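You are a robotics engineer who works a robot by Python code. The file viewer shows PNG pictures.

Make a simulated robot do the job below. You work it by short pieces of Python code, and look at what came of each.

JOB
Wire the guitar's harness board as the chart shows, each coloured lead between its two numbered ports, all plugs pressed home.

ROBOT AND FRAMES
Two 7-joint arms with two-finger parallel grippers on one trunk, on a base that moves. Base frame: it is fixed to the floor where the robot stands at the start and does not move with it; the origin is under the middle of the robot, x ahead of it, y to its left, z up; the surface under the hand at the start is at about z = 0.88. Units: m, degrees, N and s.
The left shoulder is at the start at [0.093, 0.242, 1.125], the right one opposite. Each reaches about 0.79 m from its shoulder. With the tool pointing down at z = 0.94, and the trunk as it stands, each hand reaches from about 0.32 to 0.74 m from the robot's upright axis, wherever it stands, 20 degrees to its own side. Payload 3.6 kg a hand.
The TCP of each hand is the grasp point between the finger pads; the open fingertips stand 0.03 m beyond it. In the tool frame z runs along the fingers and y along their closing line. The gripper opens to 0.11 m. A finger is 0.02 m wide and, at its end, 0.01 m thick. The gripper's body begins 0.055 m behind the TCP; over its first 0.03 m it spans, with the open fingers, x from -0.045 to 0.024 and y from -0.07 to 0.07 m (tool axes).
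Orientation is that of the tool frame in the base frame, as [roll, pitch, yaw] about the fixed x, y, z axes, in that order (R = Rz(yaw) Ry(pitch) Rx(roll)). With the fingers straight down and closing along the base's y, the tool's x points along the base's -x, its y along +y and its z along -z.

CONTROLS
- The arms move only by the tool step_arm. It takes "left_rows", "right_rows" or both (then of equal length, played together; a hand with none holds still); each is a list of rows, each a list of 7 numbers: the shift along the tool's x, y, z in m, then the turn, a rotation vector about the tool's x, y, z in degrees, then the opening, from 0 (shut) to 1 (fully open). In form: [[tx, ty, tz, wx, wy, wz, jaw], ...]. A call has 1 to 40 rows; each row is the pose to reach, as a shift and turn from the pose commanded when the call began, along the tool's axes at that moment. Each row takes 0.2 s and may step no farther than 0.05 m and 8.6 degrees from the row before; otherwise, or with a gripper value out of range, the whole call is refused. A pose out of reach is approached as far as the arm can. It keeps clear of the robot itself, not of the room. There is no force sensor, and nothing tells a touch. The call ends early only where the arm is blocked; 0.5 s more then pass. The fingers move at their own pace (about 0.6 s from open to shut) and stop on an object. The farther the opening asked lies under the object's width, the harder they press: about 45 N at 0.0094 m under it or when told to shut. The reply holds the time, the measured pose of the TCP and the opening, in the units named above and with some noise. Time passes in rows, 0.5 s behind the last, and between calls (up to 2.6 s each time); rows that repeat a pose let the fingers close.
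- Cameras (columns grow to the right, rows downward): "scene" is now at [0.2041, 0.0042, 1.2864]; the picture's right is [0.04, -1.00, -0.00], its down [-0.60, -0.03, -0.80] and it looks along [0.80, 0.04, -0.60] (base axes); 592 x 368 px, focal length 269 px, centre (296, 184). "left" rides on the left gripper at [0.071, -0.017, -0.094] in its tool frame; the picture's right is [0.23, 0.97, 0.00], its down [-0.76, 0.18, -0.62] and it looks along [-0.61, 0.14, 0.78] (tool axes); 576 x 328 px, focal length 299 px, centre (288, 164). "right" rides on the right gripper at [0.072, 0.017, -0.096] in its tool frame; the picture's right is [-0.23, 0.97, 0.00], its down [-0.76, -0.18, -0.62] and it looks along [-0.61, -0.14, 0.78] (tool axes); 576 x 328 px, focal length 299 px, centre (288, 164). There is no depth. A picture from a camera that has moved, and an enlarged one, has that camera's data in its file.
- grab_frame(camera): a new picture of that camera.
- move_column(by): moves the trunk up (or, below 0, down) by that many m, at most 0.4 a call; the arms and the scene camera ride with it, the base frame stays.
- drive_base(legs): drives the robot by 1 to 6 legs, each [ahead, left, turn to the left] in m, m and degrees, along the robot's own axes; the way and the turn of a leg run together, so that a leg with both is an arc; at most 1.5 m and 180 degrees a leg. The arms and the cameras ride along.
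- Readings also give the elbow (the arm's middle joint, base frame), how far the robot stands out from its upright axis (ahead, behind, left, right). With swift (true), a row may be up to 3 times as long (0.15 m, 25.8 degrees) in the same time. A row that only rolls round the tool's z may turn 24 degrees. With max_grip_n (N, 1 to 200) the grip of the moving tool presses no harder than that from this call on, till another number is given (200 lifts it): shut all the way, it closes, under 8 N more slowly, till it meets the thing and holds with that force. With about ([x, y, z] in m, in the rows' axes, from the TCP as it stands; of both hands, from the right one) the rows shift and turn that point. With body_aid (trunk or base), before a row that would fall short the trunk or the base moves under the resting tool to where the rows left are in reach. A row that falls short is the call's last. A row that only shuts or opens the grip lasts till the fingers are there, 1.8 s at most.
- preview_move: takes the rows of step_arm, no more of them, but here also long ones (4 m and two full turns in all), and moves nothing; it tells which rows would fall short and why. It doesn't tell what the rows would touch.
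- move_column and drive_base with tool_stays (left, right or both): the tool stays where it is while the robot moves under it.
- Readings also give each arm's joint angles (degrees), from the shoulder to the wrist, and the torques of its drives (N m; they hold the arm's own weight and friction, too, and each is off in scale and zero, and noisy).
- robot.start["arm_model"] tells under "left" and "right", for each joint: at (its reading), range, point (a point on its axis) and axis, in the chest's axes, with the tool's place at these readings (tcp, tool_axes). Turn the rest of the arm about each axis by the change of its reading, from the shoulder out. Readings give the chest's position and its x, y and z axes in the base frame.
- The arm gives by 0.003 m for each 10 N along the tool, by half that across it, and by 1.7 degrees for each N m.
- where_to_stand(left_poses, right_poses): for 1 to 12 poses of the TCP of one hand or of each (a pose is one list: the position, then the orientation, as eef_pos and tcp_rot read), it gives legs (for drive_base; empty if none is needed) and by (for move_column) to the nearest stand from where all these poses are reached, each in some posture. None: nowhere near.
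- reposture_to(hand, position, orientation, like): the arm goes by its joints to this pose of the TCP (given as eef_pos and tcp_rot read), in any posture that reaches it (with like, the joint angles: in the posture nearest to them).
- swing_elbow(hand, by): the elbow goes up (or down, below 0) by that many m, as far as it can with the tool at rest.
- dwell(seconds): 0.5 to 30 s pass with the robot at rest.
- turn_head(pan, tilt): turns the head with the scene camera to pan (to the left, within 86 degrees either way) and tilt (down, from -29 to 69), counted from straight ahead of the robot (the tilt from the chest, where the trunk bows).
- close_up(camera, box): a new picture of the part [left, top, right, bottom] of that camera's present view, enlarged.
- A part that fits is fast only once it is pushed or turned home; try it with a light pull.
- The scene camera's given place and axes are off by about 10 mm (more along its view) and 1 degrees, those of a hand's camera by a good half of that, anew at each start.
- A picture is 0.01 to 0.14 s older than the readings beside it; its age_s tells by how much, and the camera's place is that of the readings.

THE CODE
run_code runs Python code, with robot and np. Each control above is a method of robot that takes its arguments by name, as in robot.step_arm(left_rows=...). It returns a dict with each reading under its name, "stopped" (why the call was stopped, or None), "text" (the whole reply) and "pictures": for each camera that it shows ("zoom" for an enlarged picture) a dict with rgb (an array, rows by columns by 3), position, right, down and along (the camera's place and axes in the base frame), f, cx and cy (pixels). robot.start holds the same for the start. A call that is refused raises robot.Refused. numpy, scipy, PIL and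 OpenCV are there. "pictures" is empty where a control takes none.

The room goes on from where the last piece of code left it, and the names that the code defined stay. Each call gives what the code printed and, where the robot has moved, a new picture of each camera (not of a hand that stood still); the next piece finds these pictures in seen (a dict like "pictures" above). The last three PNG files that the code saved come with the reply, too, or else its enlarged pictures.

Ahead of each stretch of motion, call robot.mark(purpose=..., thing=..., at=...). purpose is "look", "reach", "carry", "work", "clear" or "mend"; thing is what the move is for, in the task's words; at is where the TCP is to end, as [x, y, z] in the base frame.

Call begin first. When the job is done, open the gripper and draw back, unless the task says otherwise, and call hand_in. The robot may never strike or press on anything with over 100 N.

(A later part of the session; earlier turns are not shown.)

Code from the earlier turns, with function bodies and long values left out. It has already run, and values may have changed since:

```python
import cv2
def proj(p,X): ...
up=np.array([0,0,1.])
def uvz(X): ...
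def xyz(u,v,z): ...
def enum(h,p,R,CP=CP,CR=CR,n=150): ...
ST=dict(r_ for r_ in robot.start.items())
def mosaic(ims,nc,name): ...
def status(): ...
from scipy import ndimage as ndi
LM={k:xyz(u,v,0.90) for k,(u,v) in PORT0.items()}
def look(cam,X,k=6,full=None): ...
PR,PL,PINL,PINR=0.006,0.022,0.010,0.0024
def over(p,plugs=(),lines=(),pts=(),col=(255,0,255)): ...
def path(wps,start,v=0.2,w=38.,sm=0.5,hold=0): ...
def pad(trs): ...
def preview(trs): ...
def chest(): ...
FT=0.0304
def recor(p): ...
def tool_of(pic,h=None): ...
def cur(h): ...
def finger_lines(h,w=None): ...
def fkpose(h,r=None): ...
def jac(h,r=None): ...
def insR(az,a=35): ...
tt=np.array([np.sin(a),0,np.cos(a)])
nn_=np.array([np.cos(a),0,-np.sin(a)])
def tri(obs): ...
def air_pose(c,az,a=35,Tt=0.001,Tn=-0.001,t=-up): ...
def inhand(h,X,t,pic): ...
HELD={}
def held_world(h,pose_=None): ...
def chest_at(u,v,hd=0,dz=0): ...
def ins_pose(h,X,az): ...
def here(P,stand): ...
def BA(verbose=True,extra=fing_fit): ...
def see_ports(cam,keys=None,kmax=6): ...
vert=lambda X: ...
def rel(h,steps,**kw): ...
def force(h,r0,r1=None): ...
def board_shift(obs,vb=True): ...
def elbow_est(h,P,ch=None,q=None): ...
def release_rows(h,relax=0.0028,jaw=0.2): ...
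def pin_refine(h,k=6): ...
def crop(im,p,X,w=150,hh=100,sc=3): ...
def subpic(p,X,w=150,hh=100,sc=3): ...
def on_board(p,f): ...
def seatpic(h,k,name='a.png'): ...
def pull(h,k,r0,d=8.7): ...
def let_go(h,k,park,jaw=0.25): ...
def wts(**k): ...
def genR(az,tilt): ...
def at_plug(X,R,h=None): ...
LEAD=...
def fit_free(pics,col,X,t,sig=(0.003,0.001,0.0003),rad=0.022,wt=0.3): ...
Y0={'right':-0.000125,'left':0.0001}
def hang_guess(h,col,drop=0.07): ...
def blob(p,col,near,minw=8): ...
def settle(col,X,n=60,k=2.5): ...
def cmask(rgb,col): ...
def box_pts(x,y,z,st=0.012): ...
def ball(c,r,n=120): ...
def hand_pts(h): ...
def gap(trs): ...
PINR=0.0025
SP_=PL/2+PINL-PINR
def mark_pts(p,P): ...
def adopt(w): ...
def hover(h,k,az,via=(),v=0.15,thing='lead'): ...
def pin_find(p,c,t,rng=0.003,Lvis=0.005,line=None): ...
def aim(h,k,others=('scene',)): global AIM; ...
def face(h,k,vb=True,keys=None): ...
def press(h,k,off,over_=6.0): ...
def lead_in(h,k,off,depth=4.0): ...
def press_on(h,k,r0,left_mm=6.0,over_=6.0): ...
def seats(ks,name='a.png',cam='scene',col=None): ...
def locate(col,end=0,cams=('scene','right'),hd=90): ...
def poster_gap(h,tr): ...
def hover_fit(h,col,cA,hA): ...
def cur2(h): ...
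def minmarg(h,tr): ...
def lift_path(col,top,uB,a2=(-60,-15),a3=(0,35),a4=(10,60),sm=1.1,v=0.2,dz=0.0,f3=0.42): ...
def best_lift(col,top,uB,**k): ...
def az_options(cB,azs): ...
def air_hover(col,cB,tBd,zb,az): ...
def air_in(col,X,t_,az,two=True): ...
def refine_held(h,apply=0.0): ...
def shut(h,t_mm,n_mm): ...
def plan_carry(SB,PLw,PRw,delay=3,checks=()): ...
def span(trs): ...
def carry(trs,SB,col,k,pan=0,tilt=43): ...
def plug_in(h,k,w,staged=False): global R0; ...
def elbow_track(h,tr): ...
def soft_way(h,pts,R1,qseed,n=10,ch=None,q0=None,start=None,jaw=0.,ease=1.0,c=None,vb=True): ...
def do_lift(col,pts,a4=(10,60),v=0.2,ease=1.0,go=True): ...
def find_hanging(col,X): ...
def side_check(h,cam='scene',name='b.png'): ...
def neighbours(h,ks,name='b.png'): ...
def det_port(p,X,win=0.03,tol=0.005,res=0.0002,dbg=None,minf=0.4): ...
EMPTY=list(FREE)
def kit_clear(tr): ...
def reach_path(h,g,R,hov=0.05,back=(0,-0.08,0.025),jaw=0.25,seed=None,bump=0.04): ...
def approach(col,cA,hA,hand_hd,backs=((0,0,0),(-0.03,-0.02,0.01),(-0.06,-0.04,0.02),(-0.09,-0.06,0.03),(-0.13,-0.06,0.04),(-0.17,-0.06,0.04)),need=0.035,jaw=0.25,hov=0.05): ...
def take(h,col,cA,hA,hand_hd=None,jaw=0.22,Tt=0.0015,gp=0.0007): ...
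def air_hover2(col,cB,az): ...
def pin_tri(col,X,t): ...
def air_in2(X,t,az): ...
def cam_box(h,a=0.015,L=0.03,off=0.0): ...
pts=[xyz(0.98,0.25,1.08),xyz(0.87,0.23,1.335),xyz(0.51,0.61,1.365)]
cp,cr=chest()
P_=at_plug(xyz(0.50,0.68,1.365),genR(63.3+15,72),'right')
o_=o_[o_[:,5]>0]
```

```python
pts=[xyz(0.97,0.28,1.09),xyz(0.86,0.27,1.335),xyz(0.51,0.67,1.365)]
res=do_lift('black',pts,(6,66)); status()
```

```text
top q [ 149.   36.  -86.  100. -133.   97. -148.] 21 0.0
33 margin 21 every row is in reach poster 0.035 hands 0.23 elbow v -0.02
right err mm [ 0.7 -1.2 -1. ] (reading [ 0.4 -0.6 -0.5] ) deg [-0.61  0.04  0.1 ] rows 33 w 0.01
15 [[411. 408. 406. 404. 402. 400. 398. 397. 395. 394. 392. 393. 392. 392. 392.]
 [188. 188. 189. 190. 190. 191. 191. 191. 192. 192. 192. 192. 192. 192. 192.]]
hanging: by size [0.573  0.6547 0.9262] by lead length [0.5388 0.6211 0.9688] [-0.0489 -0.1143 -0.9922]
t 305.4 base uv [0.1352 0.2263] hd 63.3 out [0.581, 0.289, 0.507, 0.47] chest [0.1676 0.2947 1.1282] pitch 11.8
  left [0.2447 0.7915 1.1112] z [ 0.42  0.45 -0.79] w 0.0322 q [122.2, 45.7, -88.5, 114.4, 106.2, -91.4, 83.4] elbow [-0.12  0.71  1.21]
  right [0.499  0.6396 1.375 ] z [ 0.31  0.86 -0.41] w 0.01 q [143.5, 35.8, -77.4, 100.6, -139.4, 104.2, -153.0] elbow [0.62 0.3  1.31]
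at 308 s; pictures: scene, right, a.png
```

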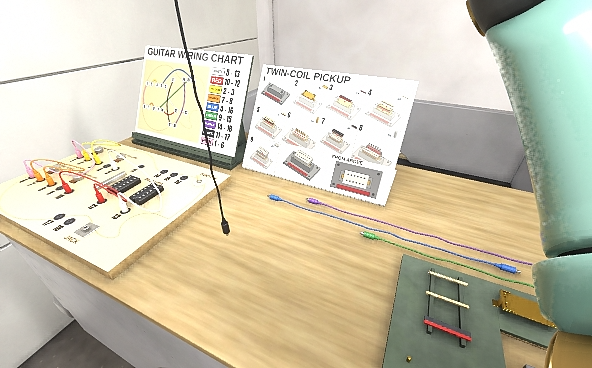

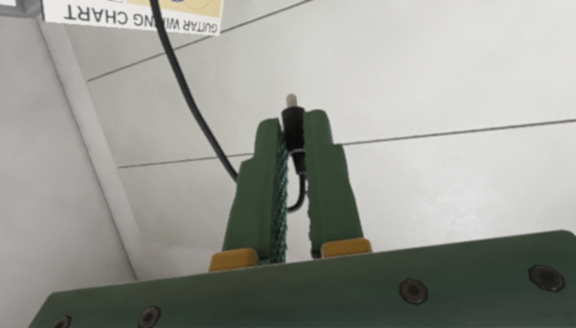

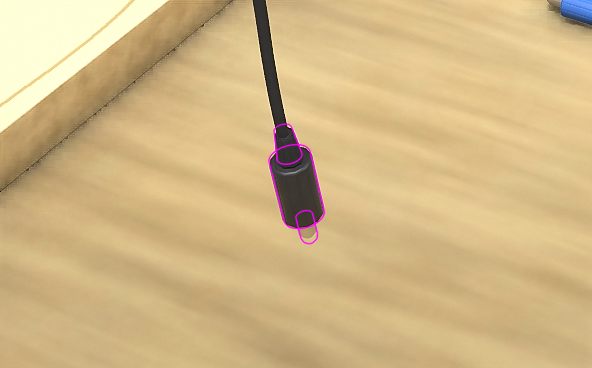

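```python
_cm=cmask
def cmask(rgb,col):
    if col!='black': return _cm(rgb,col)
    im=cv2.GaussianBlur(np.asarray(rgb).astype('uint8'),(3,3),0).astype(int); m=(im.max(-1)<125)&(im[...,0]-im[...,2]<32)&(im[...,1]-im[...,0]<5)
    return ndi.binary_fill_holes(ndi.binary_closing(m,iterations=2)).astype('float32')
zb=res[2]; c,t=fit_free([zb],'black',xyz(0.5388,0.6211,0.9688),-up,wt=2); print(uvz(c),uvz(t))
cB=xyz(0.5388,0.6211,0.9688)*0.6+0.4*c; tBd=t; azB=0
air_hover2('black',cB,azB); cB,tBd=pin_tri('black',cB,tBd); print(uvz(tBd))
```

```text
[0.5557 0.6379 0.9477] [ 0.0078 -0.0527 -0.9986]
gap 0.15 (array([100.,  -2., -86.,  78.,  97., -71.,  39.]), 21, np.float64(0.0), array([0.14, 0.68, 1.12]))
left err mm [0.4 1.2 1.7] (reading [1.7 1.  2.9] ) deg [-0.21  0.02 -0.  ] rows 11 w 0.0411
pin triangulated: plug at [0.5381 0.629  0.9656] miss mm 0.1
[-0.0194 -0.052  -0.9985]
at 310 s; pictures: scene, left, a.png
```

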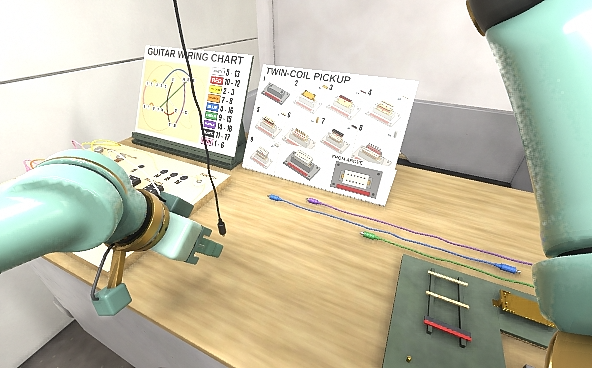

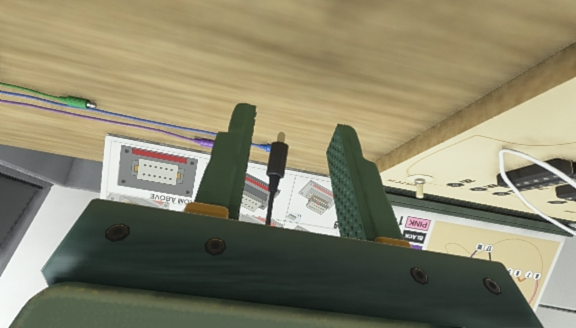

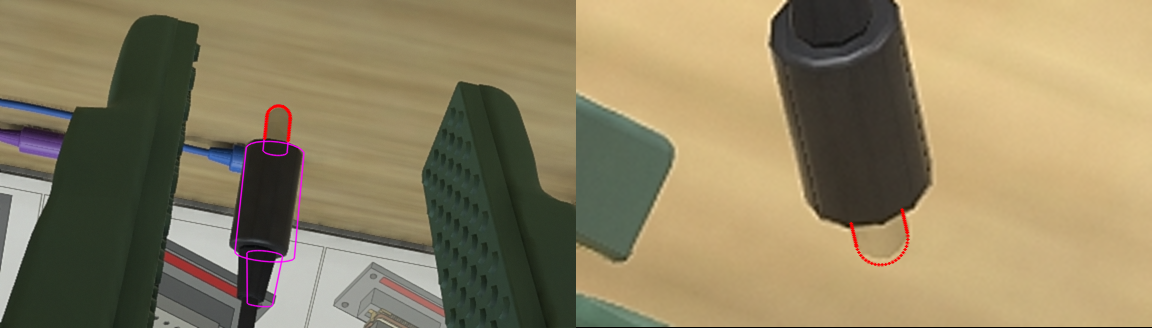

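```python
tn=air_in2(cB,-up,azB)
```

```text
left err mm [ 0.5 -0.6 -0.2] (reading [ 0.9 -0.9 -0. ] ) deg [0.04 0.07 0.13] rows 5 w 0.0297
left plug centre from fingertip t,n,y mm [-1.5  0.5  0.6] a 34.9 side -0.0
at 312 s; pictures: scene, left, a.png
```

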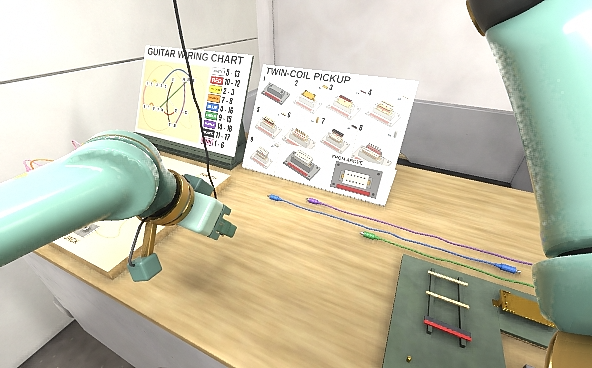

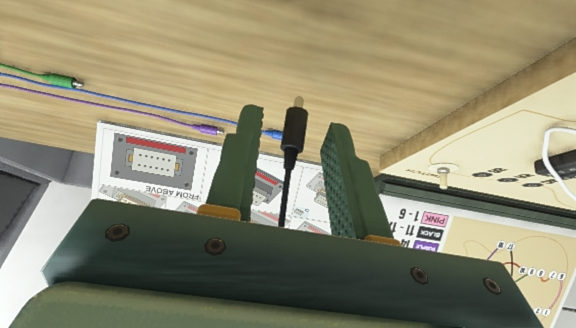

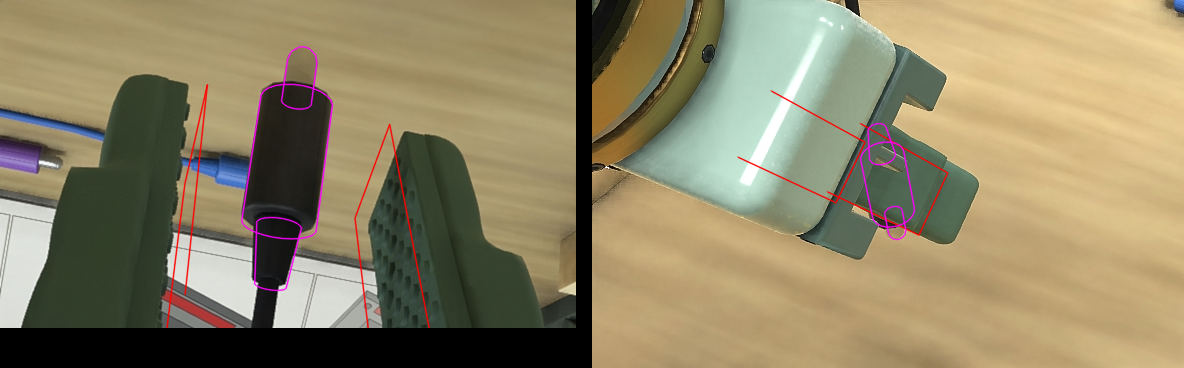

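```python
shut('left',tn[0],tn[1])
mosaic([refine_held('left',0.5),refine_held('right',0.0)],2,'a.png')
SB=(0.0,0.96,6)
trs=plan_carry(SB,ins_pose('left',LM[11]+0.16*up,-10),ins_pose('right',xyz(0.57,0.83,1.07),33),delay=1,checks=[('left',ins_pose('left',LM[11],-10)),('right',at_plug(LM[17]+0.011*up,insR(12,45)))])
print(span(trs))
if span(trs).max()<span(trs)[0]+0.006 and gap(trs).min()>0.025: carry(trs,SB,'black',11,pan=0,tilt=41)
```

```text
w 0.0104
left mid-plane asks -0.8 mm farther; held t,n,y [-2.15  0.67  0.16]
right mid-plane asks -1.8 mm farther; held t,n,y [ 1.45 -3.95 -0.31]
left (array([110.,  10., -79.,  68.,  98., -94.,  70.]), 33, np.float64(0.0), array([0.37, 1.27, 1.17]))
right (array([ 139.,   54., -108.,  116., -106.,   74., -165.]), 7, np.float64(0.0), array([0.31, 0.51, 1.24]))
left (array([ 92.,  12., -81.,  73.,  77., -81.,  71.]), 35, np.float64(0.0), array([0.37, 1.28, 1.08]))
right (array([ 131.,   -2., -125.,  126., -152.,   84.,  -70.]), 12, np.float64(0.0), array([0.39, 0.79, 1.26]))
now at [0.4246 0.839  1.0937] [0.5523 0.6143 1.1074]
[0.13 0.13 0.12 0.1  0.08 0.08 0.08 0.09 0.1  0.12 0.13 0.14 0.14] every row is in reach
[0.393 0.378 0.349 0.312 0.278 0.251 0.233 0.227 0.232 0.239 0.244 0.245 0.245]
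left err mm [-0.2  1.8 -0.7] (reading [-0.3  0.9 -0. ] ) deg [-0.03  0.12 -0.  ] rows 13 w 0.0104
right err mm [ 0.8 -1.4 -0.2] (reading [ 1.  -0.8  1.2] ) deg [0.45 0.01 0.36] rows 13 w 0.01
t 322.6 base uv [-0.0017  0.9648] hd 5.7 out [0.702, 0.289, 0.34, 0.55] chest [0.0761 0.9747 1.1295] pitch 11.8
  left [0.6701 1.0512 1.0934] z [ 0.56 -0.1  -0.82] w 0.0103 q [114.6, 11.2, -86.8, 68.4, 101.8, -88.1, 69.7] elbow [0.37 1.28 1.2 ]
  right [0.5488 0.8208 1.1078] z [ 0.49  0.3  -0.82] w 0.01 q [117.7, 55.7, -82.2, 116.4, -120.3, 91.1, -170.2] elbow [0.34 0.51 1.18]
at 323 s; pictures: scene, right, left, a.png
```

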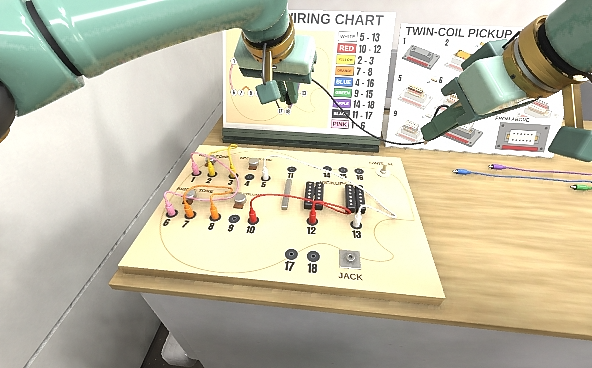

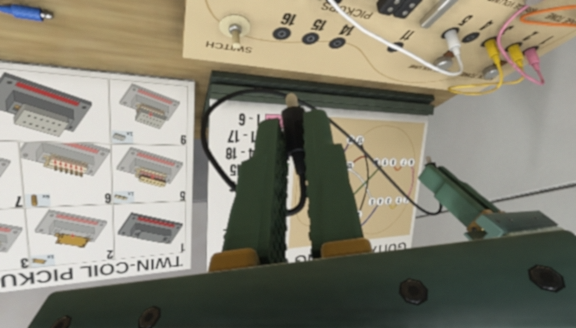

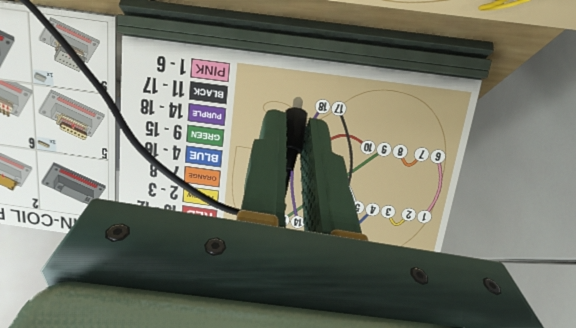

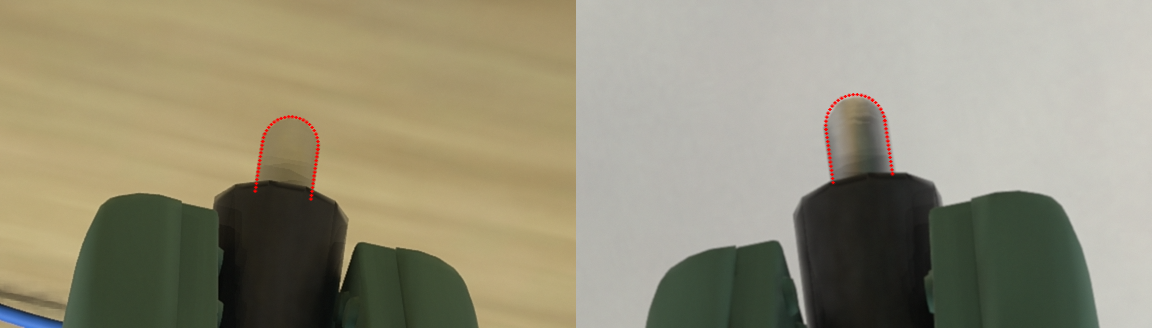

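```python
c,t=held_world('right'); z=look('scene',c,6); sp=subpic(z,c,240,260,2)
print(proj(sp,c+t*SP_),proj(sp,c-t*0.020))
za=look('scene',LM[11]+0.02*up,4); zr=look('right',LM[11]+0.02*up,3)
mosaic([over(sp,[(c,t)],finger_lines('right')),sp['rgb']],2,'a.png'); mosaic([over(za,lines=vert(LM[11])),over(zr,lines=vert(LM[11]))],2,'b.png')
```

```text
[192.2457 391.6321] [298.3046 108.3785]
at 323 s; pictures: a.png, b.png
```

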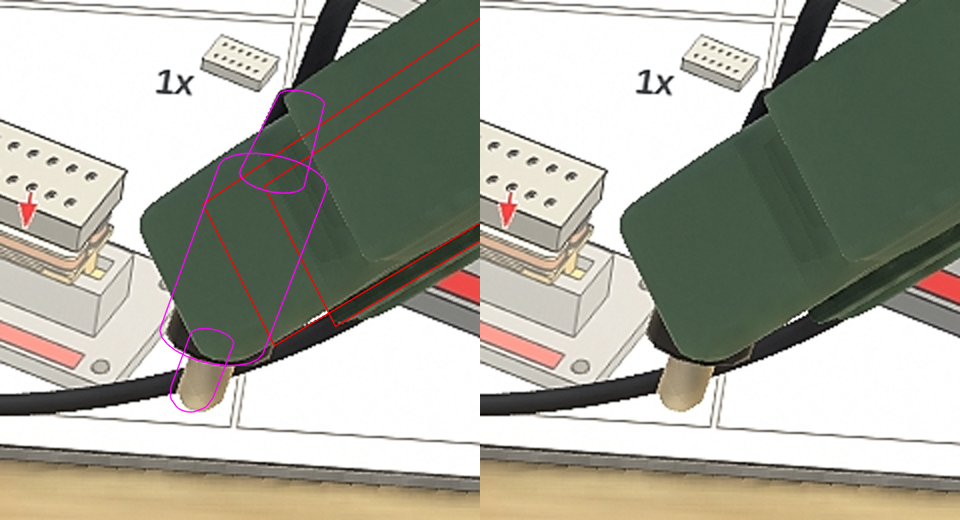

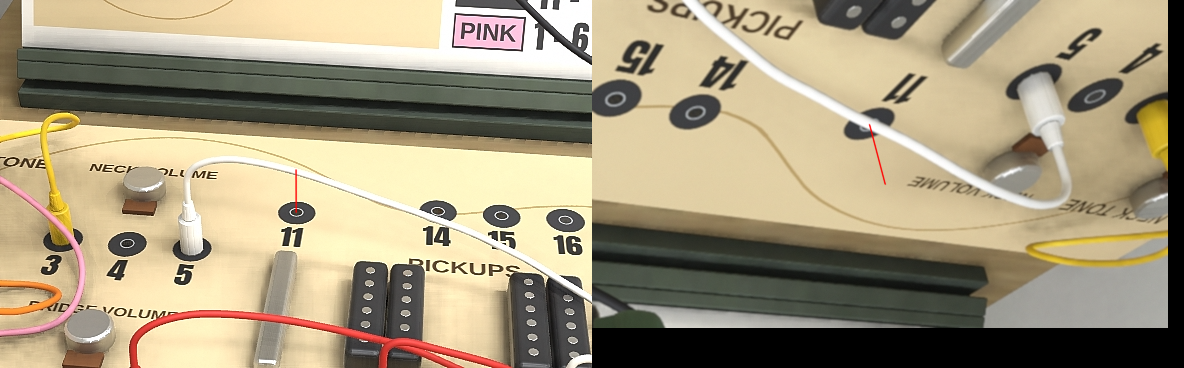

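```python
refine_held('right',1.0); c,t=HELD['right']; pin=c+t*SP_; t2=np.array([np.sin(np.radians(37.5)),0,np.cos(np.radians(37.5))]); HELD['right']=(pin-t2*SP_,t2)
hover('left',11,-10,thing='black lead'); o=aim('left',11,('right','scene'))
```

```text
right mid-plane asks -0.4 mm farther; held t,n,y [ 1.29 -3.58 -0.13]
gap 0.13
left err mm [-1.5 -0.9  0.8] (reading [ 0.5 -2.   1.8] ) deg [0.1  0.14 0.35] rows 9 w 0.0103
ports [4, 5, 11, 14, 15] shift [-0.48 -0.48  0.44] [ 0.06 -0.02 -0.09] rms 0.31
own camera: face [-1.11 -0.36 19.73] pin off the model by [-0.06 -0.08 -0.1 ] mid-plane: farther by 0.21
right : face [-0.25 -0.38 19.25] farther by 0.98, miss 0.10 mm, angle 42 ports [2, 3, 4, 5, 11, 14, 15, 16]
scene : face [-0.32 -0.38 19.29] farther by 0.90, miss -0.10 mm, angle 10 ports [1, 2, 3, 4, 6, 7, 8, 9, 10, 11, 12, 13, 14, 15, 16, 17, 18]
at 325 s; pictures: scene, left, a.png
```

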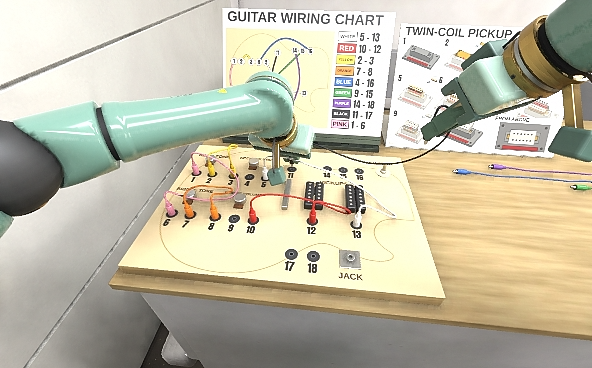

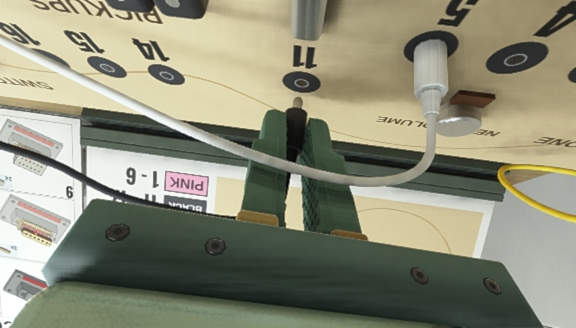

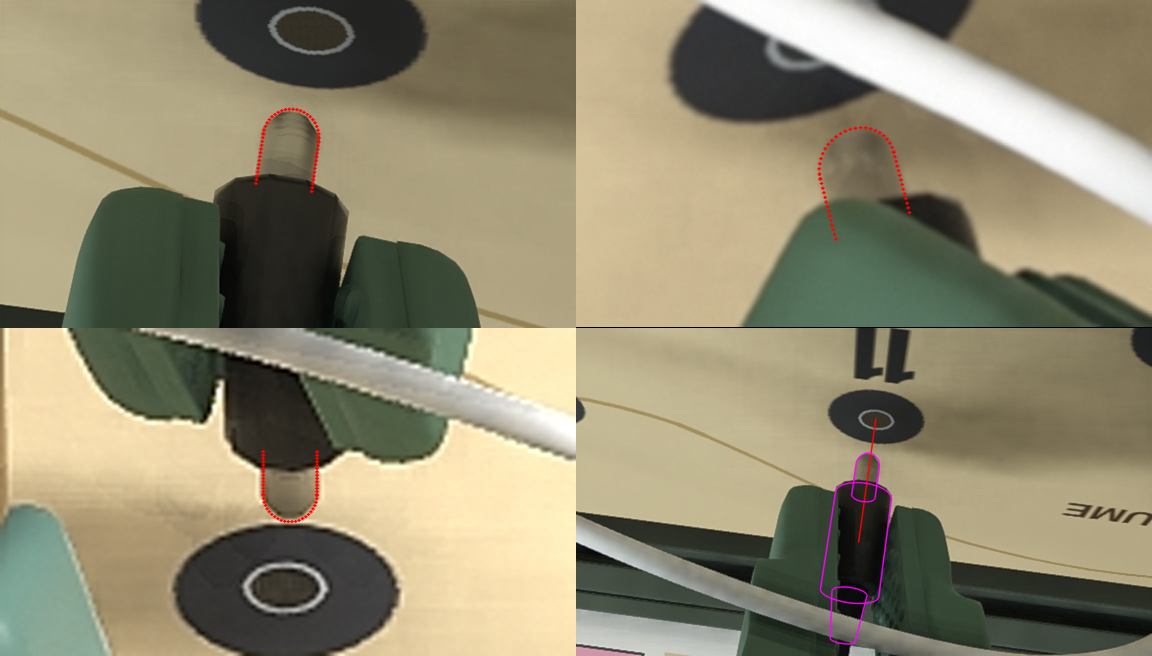

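```python
import inspect
status()
print(AIM)
```

```text
t 325.0 base uv [-0.0017  0.9648] hd 5.7 out [0.703, 0.289, 0.344, 0.55] chest [0.0761 0.9747 1.1295] pitch 11.8
  left [0.6725 1.0454 0.955 ] z [ 0.56 -0.1  -0.82] w 0.0103 q [101.0, 12.2, -91.5, 73.0, 84.5, -76.0, 72.9] elbow [0.38 1.28 1.12]
  right [0.5489 0.8209 1.1078] z [ 0.49  0.3  -0.82] w 0.01 q [117.7, 55.7, -82.2, 116.4, -120.3, 91.1, -170.2] elbow [0.34 0.51 1.18]
{'h': 'left', 'out': {'own': array([0.9805, 0.7757, 0.9122]), 'mid': array([0.9807, 0.7756, 0.9121]), 'right': array([0.9813, 0.7754, 0.9117]), 'scene': array([0.9813, 0.7754, 0.9118])}, 'X0': array([0.9806, 0.7758, 0.9123]), 'R': array([[-0.7204,  0.478 ,  0.5026],
       [ 0.3926,  0.8784, -0.2726],
       [-0.5718,  0.0009, -0.8204]]), 't': array([-0.0012,  0.003 , -1.    ]), 'k': 11}
at 325 s; pictures: none, as the robot has not moved
```

```python
ok=plug_in('left',11,{'right':1,'mid':1,'scene':1}); print(ok)
```

```text
held t,n,y [-1.71  0.11  0.17]
offset [-0.5  -0.38 19.39]
pressed: face [0.13 0.13 0.93] force [  3.4  -2.3 -12.6] w 0.0103
pulled: face [0.2  0.1  0.33] force [ 2.2 -1.9  6.5]
True
at 328 s; pictures: scene, left, a.png
```

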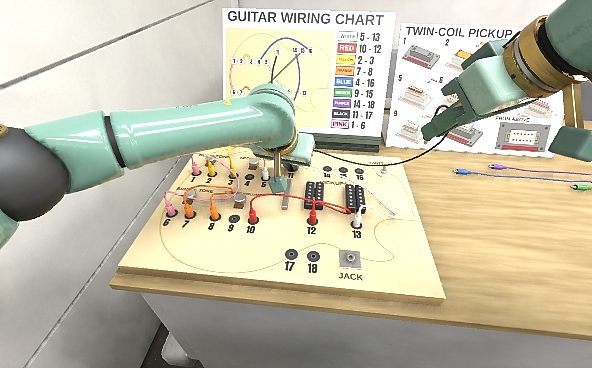

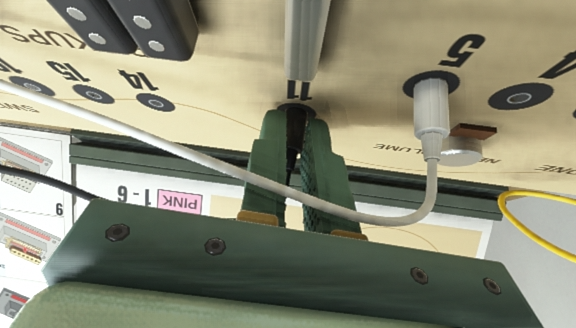

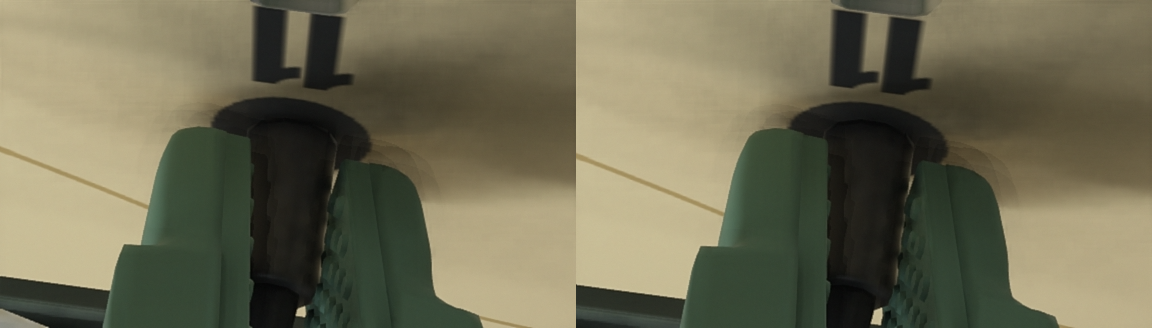

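```python
EMPTY.remove(11); let_go('left',11,(xyz(0.57,1.15,1.11),insR(-10,38)),0.3); seats([11,5],'b.png')
print(HELD['right'])
```

```text
left err mm [-0.6 -0.2 -0.3] (reading [ 0.2 -1.1  1.2] ) deg [0.14 0.34 0.19] rows 10 w 0.0325
(array([-0.0028, -0.0001,  0.034 ]), array([0.6088, 0.    , 0.7934]))
at 331 s; pictures: scene, left, b.png
```

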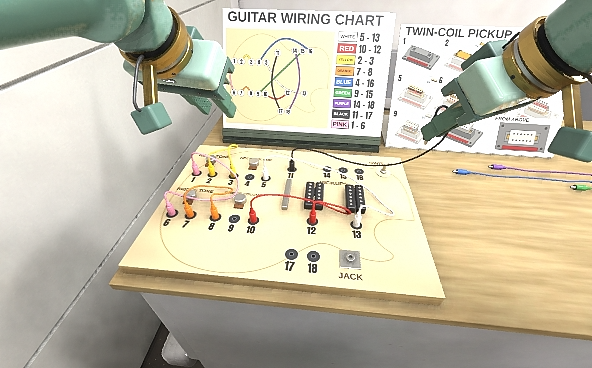

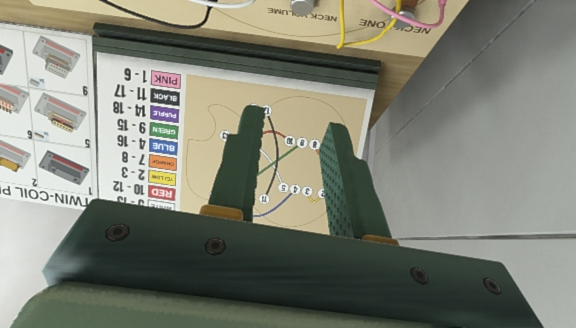

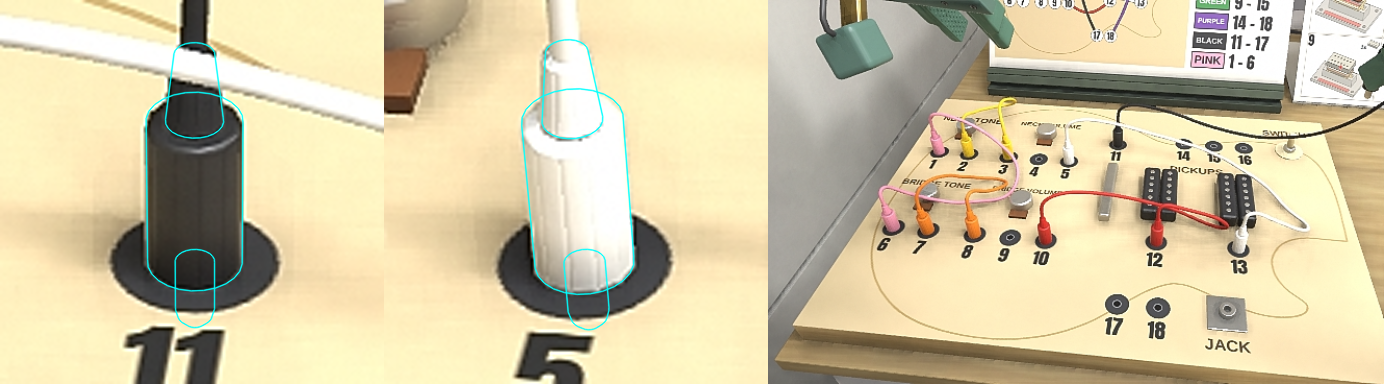

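```python
via=[ins_pose('right',xyz(0.485,0.89,1.04),22),ins_pose('right',LM[17]+0.07*up,12)]
trs={'right':path([(*P,0.) for P in via]+[(*ins_pose('right',LM[17]+0.0195*up,12),0.,0.12)],cur('right'),v=0.15)}
print(len(trs['right']),gap(trs).min()); print(preview(trs))
c,t=held_world('right'); print(uvz(c), np.linalg.norm(c-LM[11]), LEAD.get('black'))
```

```text
14 0.07
every row is in reach
[0.568  0.8317 1.0804] 0.3040658025724252 [(1.03, 0.335), (1.038, -0.138)]
at 331 s; pictures: scene
```

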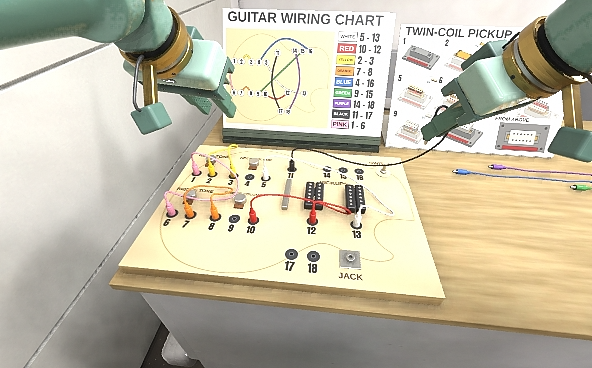

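```python
hover('right',17,12,via=via,thing='black lead'); print(aim('right',17,('scene',))); status()
```

```text
gap 0.07
right err mm [ 0.5  1.1 -0.6] (reading [ 1.1  0.2 -0.3] ) deg [ 0.17  0.17 -0.05] rows 14 w 0.01
ports [4, 7, 8, 9, 10, 13, 15, 17, 18] shift [1.09 0.38 0.76] [ 0.1  -0.02 -0.27] rms 0.51
own camera: face [-0.57  0.75 18.17] pin off the model by [ 0.1  -0.33  0.14] mid-plane: farther by -3.29
scene : face [-0.39  0.76 18.08] farther by 0.20, miss 0.30 mm, angle 28 ports [1, 2, 3, 4, 5, 6, 7, 8, 9, 11, 14, 15, 16]
{'own': array([-0.5653,  0.7455, 18.1733]), 'mid': array([-3.4975,  0.4718, 19.6463]), 'scene': array([-0.3875,  0.762 , 18.084 ])}
t 334.4 base uv [-0.0017  0.9648] hd 5.7 out [0.617, 0.289, 0.473, 0.342] chest [0.0747 0.9737 1.1323] pitch 11.7
  left [0.5718 1.1488 1.11  ] z [ 0.6  -0.1  -0.79] w 0.0325 q [119.2, 37.9, -87.6, 105.1, 103.6, -90.8, 81.3] elbow [0.3  1.41 1.21]
  right [0.442  1.0144 0.9554] z [ 0.6   0.12 -0.79] w 0.01 q [118.3, 10.4, -107.7, 124.4, -150.5, 98.2, -96.4] elbow [0.42 0.73 1.21]
at 334 s; pictures: scene, right, a.png
```

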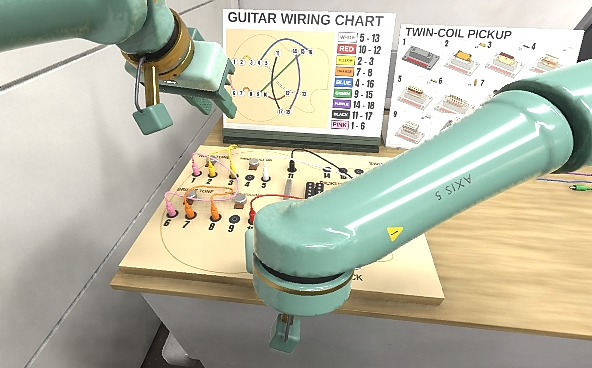

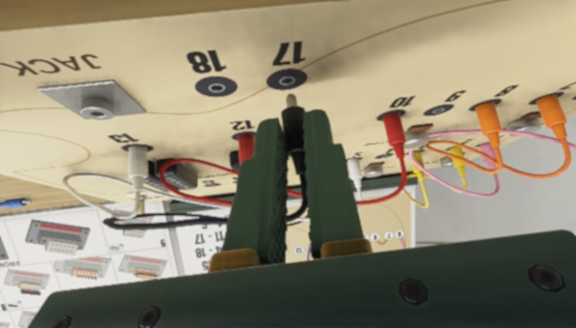

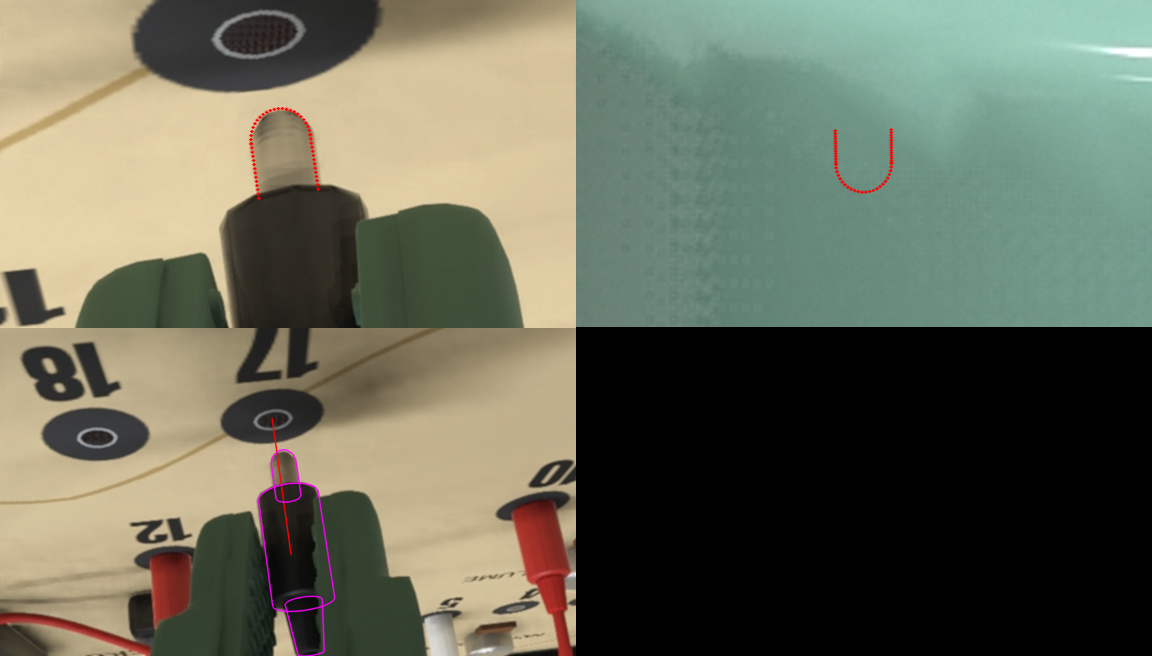

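```python
e=HELD['right'][0]-[0,0,FT]; print('t,n,y',(np.array([e@tt,e@nn_,e[1]])*1e3).round(2),tt,nn_,Y0,SP_,PL)
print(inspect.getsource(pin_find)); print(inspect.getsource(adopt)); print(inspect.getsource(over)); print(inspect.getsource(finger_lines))
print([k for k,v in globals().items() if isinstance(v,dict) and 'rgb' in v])
```

```text
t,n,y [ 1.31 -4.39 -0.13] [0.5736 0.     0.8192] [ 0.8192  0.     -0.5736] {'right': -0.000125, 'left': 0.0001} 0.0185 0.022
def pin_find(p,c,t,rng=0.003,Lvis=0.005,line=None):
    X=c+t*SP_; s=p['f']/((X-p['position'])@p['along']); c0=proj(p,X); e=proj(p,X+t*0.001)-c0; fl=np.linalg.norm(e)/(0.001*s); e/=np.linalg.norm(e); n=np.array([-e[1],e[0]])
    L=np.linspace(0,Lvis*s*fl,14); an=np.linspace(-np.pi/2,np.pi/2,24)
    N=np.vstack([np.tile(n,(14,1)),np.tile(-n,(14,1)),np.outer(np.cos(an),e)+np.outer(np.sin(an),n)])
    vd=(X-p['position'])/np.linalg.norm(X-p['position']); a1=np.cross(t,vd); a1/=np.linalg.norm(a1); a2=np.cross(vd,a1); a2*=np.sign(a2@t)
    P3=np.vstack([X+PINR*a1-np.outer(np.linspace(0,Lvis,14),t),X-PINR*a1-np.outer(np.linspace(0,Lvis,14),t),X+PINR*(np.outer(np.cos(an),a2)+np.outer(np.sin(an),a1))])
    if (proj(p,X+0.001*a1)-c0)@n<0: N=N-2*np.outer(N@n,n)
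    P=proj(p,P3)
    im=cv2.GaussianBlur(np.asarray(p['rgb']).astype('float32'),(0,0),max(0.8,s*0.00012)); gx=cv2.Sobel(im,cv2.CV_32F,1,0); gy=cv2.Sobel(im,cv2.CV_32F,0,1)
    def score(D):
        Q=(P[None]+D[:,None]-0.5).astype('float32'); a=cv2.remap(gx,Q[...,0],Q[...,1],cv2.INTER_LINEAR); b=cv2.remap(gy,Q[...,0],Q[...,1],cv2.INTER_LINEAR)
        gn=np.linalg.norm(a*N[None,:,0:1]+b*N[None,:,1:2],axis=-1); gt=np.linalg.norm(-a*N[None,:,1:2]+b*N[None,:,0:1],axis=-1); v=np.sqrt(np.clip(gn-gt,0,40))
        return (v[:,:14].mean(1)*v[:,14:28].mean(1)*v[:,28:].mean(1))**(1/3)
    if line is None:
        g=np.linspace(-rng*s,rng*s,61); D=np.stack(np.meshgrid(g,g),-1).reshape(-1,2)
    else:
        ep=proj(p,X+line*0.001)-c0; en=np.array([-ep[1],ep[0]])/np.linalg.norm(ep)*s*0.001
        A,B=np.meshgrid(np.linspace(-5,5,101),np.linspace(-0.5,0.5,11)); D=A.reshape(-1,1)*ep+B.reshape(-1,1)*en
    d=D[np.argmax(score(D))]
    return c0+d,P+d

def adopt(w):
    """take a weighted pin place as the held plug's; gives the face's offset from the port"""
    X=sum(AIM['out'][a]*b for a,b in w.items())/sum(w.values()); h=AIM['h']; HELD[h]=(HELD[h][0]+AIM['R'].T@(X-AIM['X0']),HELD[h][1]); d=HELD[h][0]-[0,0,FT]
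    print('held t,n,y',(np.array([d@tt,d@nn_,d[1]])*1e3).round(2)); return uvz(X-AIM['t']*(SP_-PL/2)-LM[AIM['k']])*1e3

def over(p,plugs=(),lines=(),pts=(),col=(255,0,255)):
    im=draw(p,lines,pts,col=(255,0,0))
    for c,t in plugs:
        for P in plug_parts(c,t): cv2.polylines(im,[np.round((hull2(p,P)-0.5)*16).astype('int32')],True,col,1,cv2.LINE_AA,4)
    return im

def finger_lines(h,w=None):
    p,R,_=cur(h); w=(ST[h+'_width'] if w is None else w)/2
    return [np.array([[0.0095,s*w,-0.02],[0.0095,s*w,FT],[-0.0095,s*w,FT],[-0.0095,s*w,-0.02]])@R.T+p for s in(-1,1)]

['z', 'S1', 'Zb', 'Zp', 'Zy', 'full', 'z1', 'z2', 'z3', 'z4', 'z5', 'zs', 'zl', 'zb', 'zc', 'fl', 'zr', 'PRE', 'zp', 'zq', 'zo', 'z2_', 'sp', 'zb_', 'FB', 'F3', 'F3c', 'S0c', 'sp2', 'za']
at 334 s; pictures: none, as the robot has not moved
```

```python
c,t=held_world('right'); z=look('right',c,5); p,R=tool_of(z); c,t=held_world('right',(p,R))
w=ST['right_width']/2
L=[np.array([[0.0095,s*w,0.0],[0.0095,s*w,FT],[-0.0095,s*w,FT],[-0.0095,s*w,0.0]])@R.T+p for s in(-1,1)]
pts=[np.array([x,s*w,FT])@R.T+p for s in(-1,1) for x in(-0.005,0,0.005)]
im=np.clip((np.asarray(z['rgb'])/255.)**0.6*300,0,255).astype('uint8')
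z2=dict(z,rgb=im)
from PIL import Image
a=np.vstack([im,np.asarray(over(z2,[(c,t)],L,pts))])
Image.fromarray(cv2.resize(a,None,fx=2,fy=2,interpolation=cv2.INTER_CUBIC)).save('a.png'); print(FT)
```

```text
0.0304
at 334 s; pictures: a.png
```

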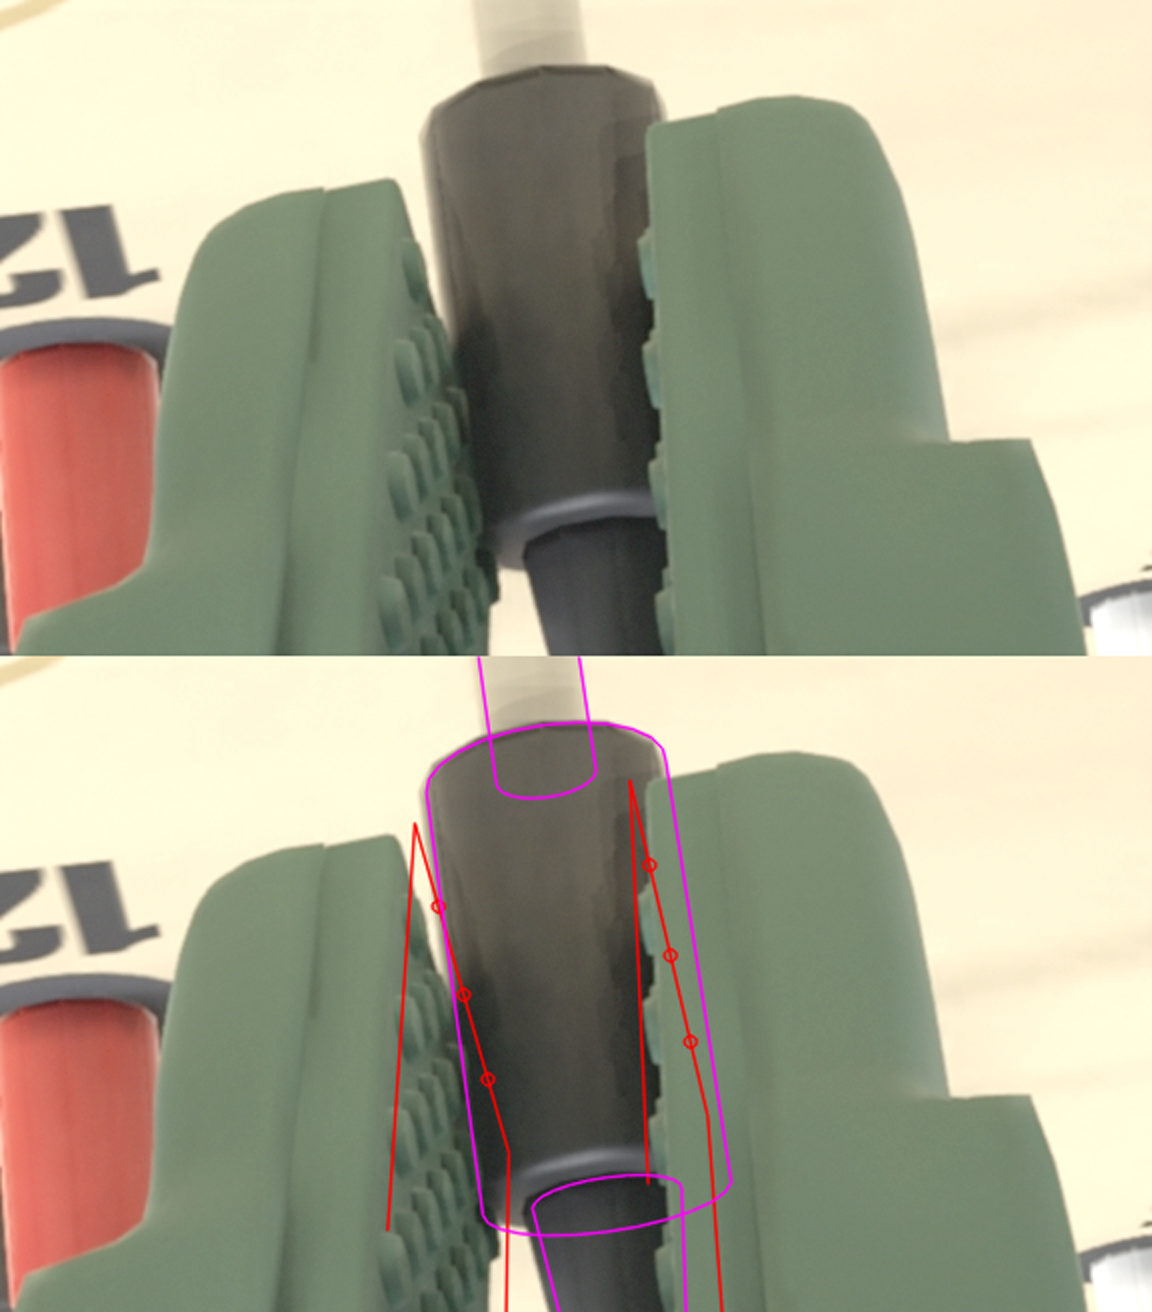

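```python
from scipy.ndimage import map_coordinates, gaussian_filter1d
def widths(z,c,t,ss,r):
    """apparent radii (mm) on both sides of the axis at stations ss"""
    im=np.asarray(z['rgb']).astype(float); out=[]
    vd=(c-z['position']); vd/=np.linalg.norm(vd); a1=np.cross(t,vd); a1/=np.linalg.norm(a1)
    for sg in(1,-1):
        rr=np.linspace(r-0.0008,r+0.0008,161); prof=0
        for s in ss:
            P=proj(z,c+t*s+np.outer(rr*sg,a1))-0.5
            prof=prof+np.stack([map_coordinates(im[...,k],[P[:,1],P[:,0]],order=1) for k in range(3)],1)
        g=np.linalg.norm(gaussian_filter1d(prof/len(ss),6,axis=0,order=1),axis=1); i=g[10:-10].argmax()+10
        w_=np.clip(g-0.5*g[i],0,None)*(abs(np.arange(161)-i)<25); out.append((rr@w_)/w_.sum()*1e3)
    return np.array(out)
print(PINR)
W=[]
for i in range(6):
    c,t=held_world('right'); z=look('right',c+t*0.013,6); pt=tool_of(z); c,t=held_world('right',pt)
    a=widths(z,c,t,np.linspace(0.0145,0.018,30),0.002); W.append(a); print(a.round(3),a.mean().round(4))
print(np.mean(W), np.linalg.norm(c+t*0.016-z['position']))
```

```text
0.0025
[2.678 2.494] 2.5858
[2.675 2.496] 2.5857
[2.678 2.495] 2.5868
[2.678 2.496] 2.5869
[2.676 2.495] 2.5857
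[2.677 2.496] 2.5864
2.5862193846757693 0.15285825325818292
at 334 s; pictures: 2577_zoom.png, 2580_zoom.png, 2583_zoom.png
```

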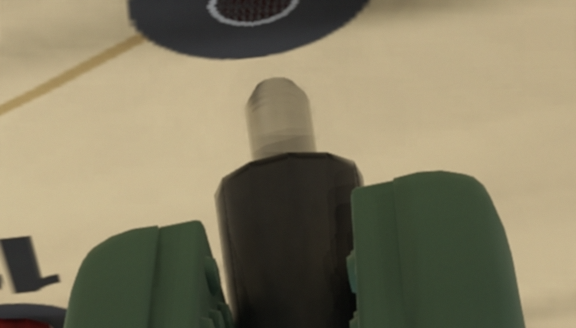

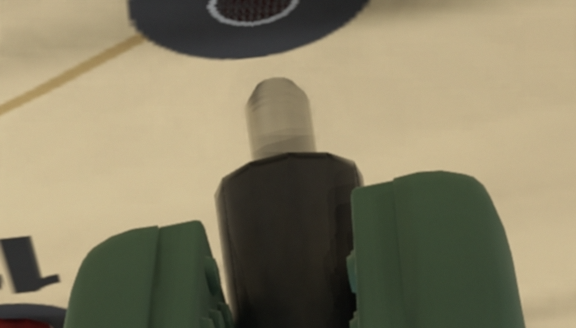

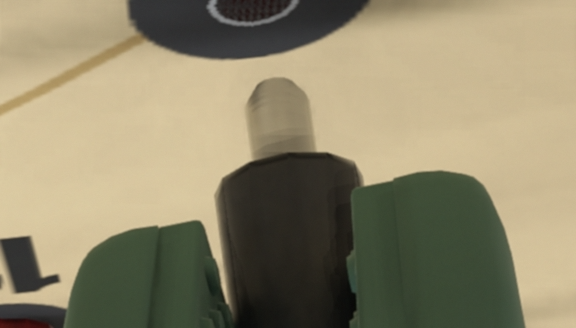

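```python
import os,glob
fs=sorted(glob.glob('*_zoom.png'),key=lambda s:int(s.split('_')[0])); print(os.getcwd(),len(fs),fs[-40:])
if fs:
    im=Image.open(fs[-1]); print(im.info)
```

```text
/workdir/runs/start0 0 []
at 334 s; pictures: none, as the robot has not moved
```

```python
names=[k for k,v in globals().items() if isinstance(v,dict) and 'rgb' in v and v.get('cam') in('left','right')]
ims=[]
for k in names:
    v=globals()[k]; a=cv2.resize(np.ascontiguousarray(v['rgb']),(288,164)); cv2.putText(a,k+' '+v['cam'],(4,18),0,0.6,(255,0,255),2); ims.append(a)
print(names); mosaic(ims,4,'a.png')
print(os.listdir('.')[:30])
```

```text
['z', 'z2', 'zl', 'fl', 'zr', 'PRE', 'zp', 'zq', 'zo', 'z2_']
['now.json', '.link', '.new', 'a.png', '.mark', 'c.png', '.shown', 'printed.txt', 'pics', 'b.png']
at 334 s; pictures: a.png
```

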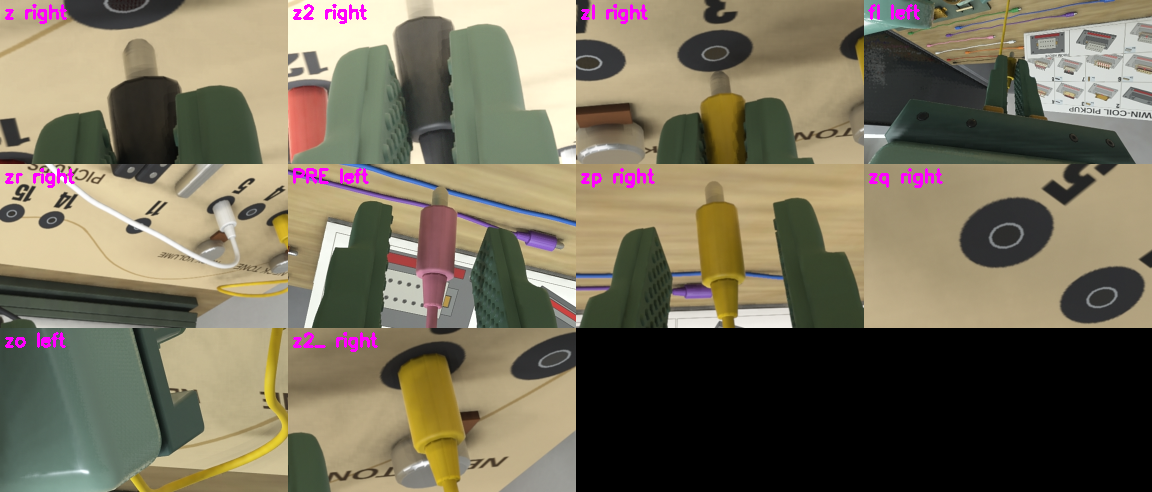

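```python
fs=sorted(glob.glob('pics/*_zoom.png'),key=lambda s:int(os.path.basename(s).split('_')[0])); print(len(fs))
print(Image.open(fs[-1]).info)
sel=fs[-100:-20]; ims=[]
for f_ in sel:
    a=cv2.resize(np.asarray(Image.open(f_).convert('RGB')),(144,82)); cv2.putText(a,os.path.basename(f_)[:4],(2,12),0,0.45,(255,0,255),1); ims.append(a)
mosaic(ims,8,'a.png')
```

```text
1153
{}
at 334 s; pictures: a.png
```

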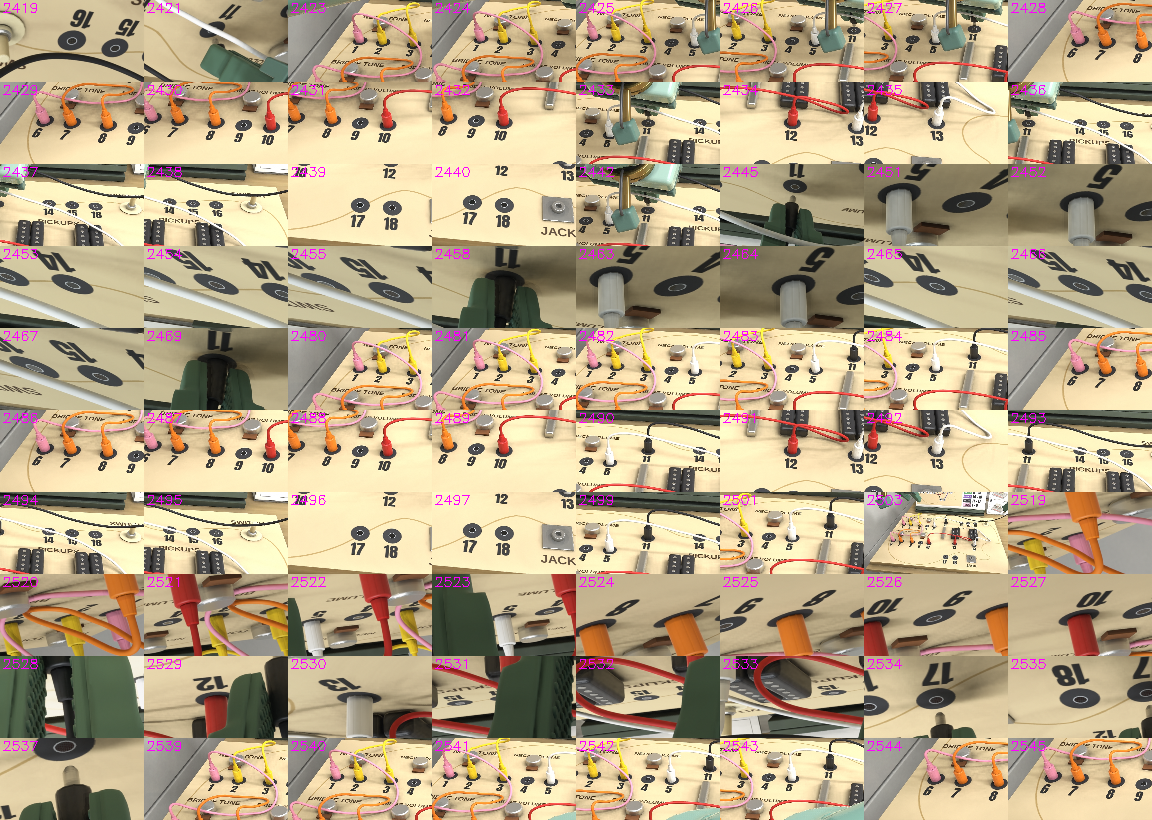

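```python
sel=fs[-120:-98]; ims=[]
for f_ in sel:
    a=cv2.resize(np.asarray(Image.open(f_).convert('RGB')),(192,109)); cv2.putText(a,os.path.basename(f_)[:4],(2,12),0,0.45,(255,0,255),1); ims.append(a)
mosaic(ims,6,'a.png'); print(z['f'],z['cx'],z['cy'])
```

```text
1792.6 258.6 500.6
at 334 s; pictures: a.png
```

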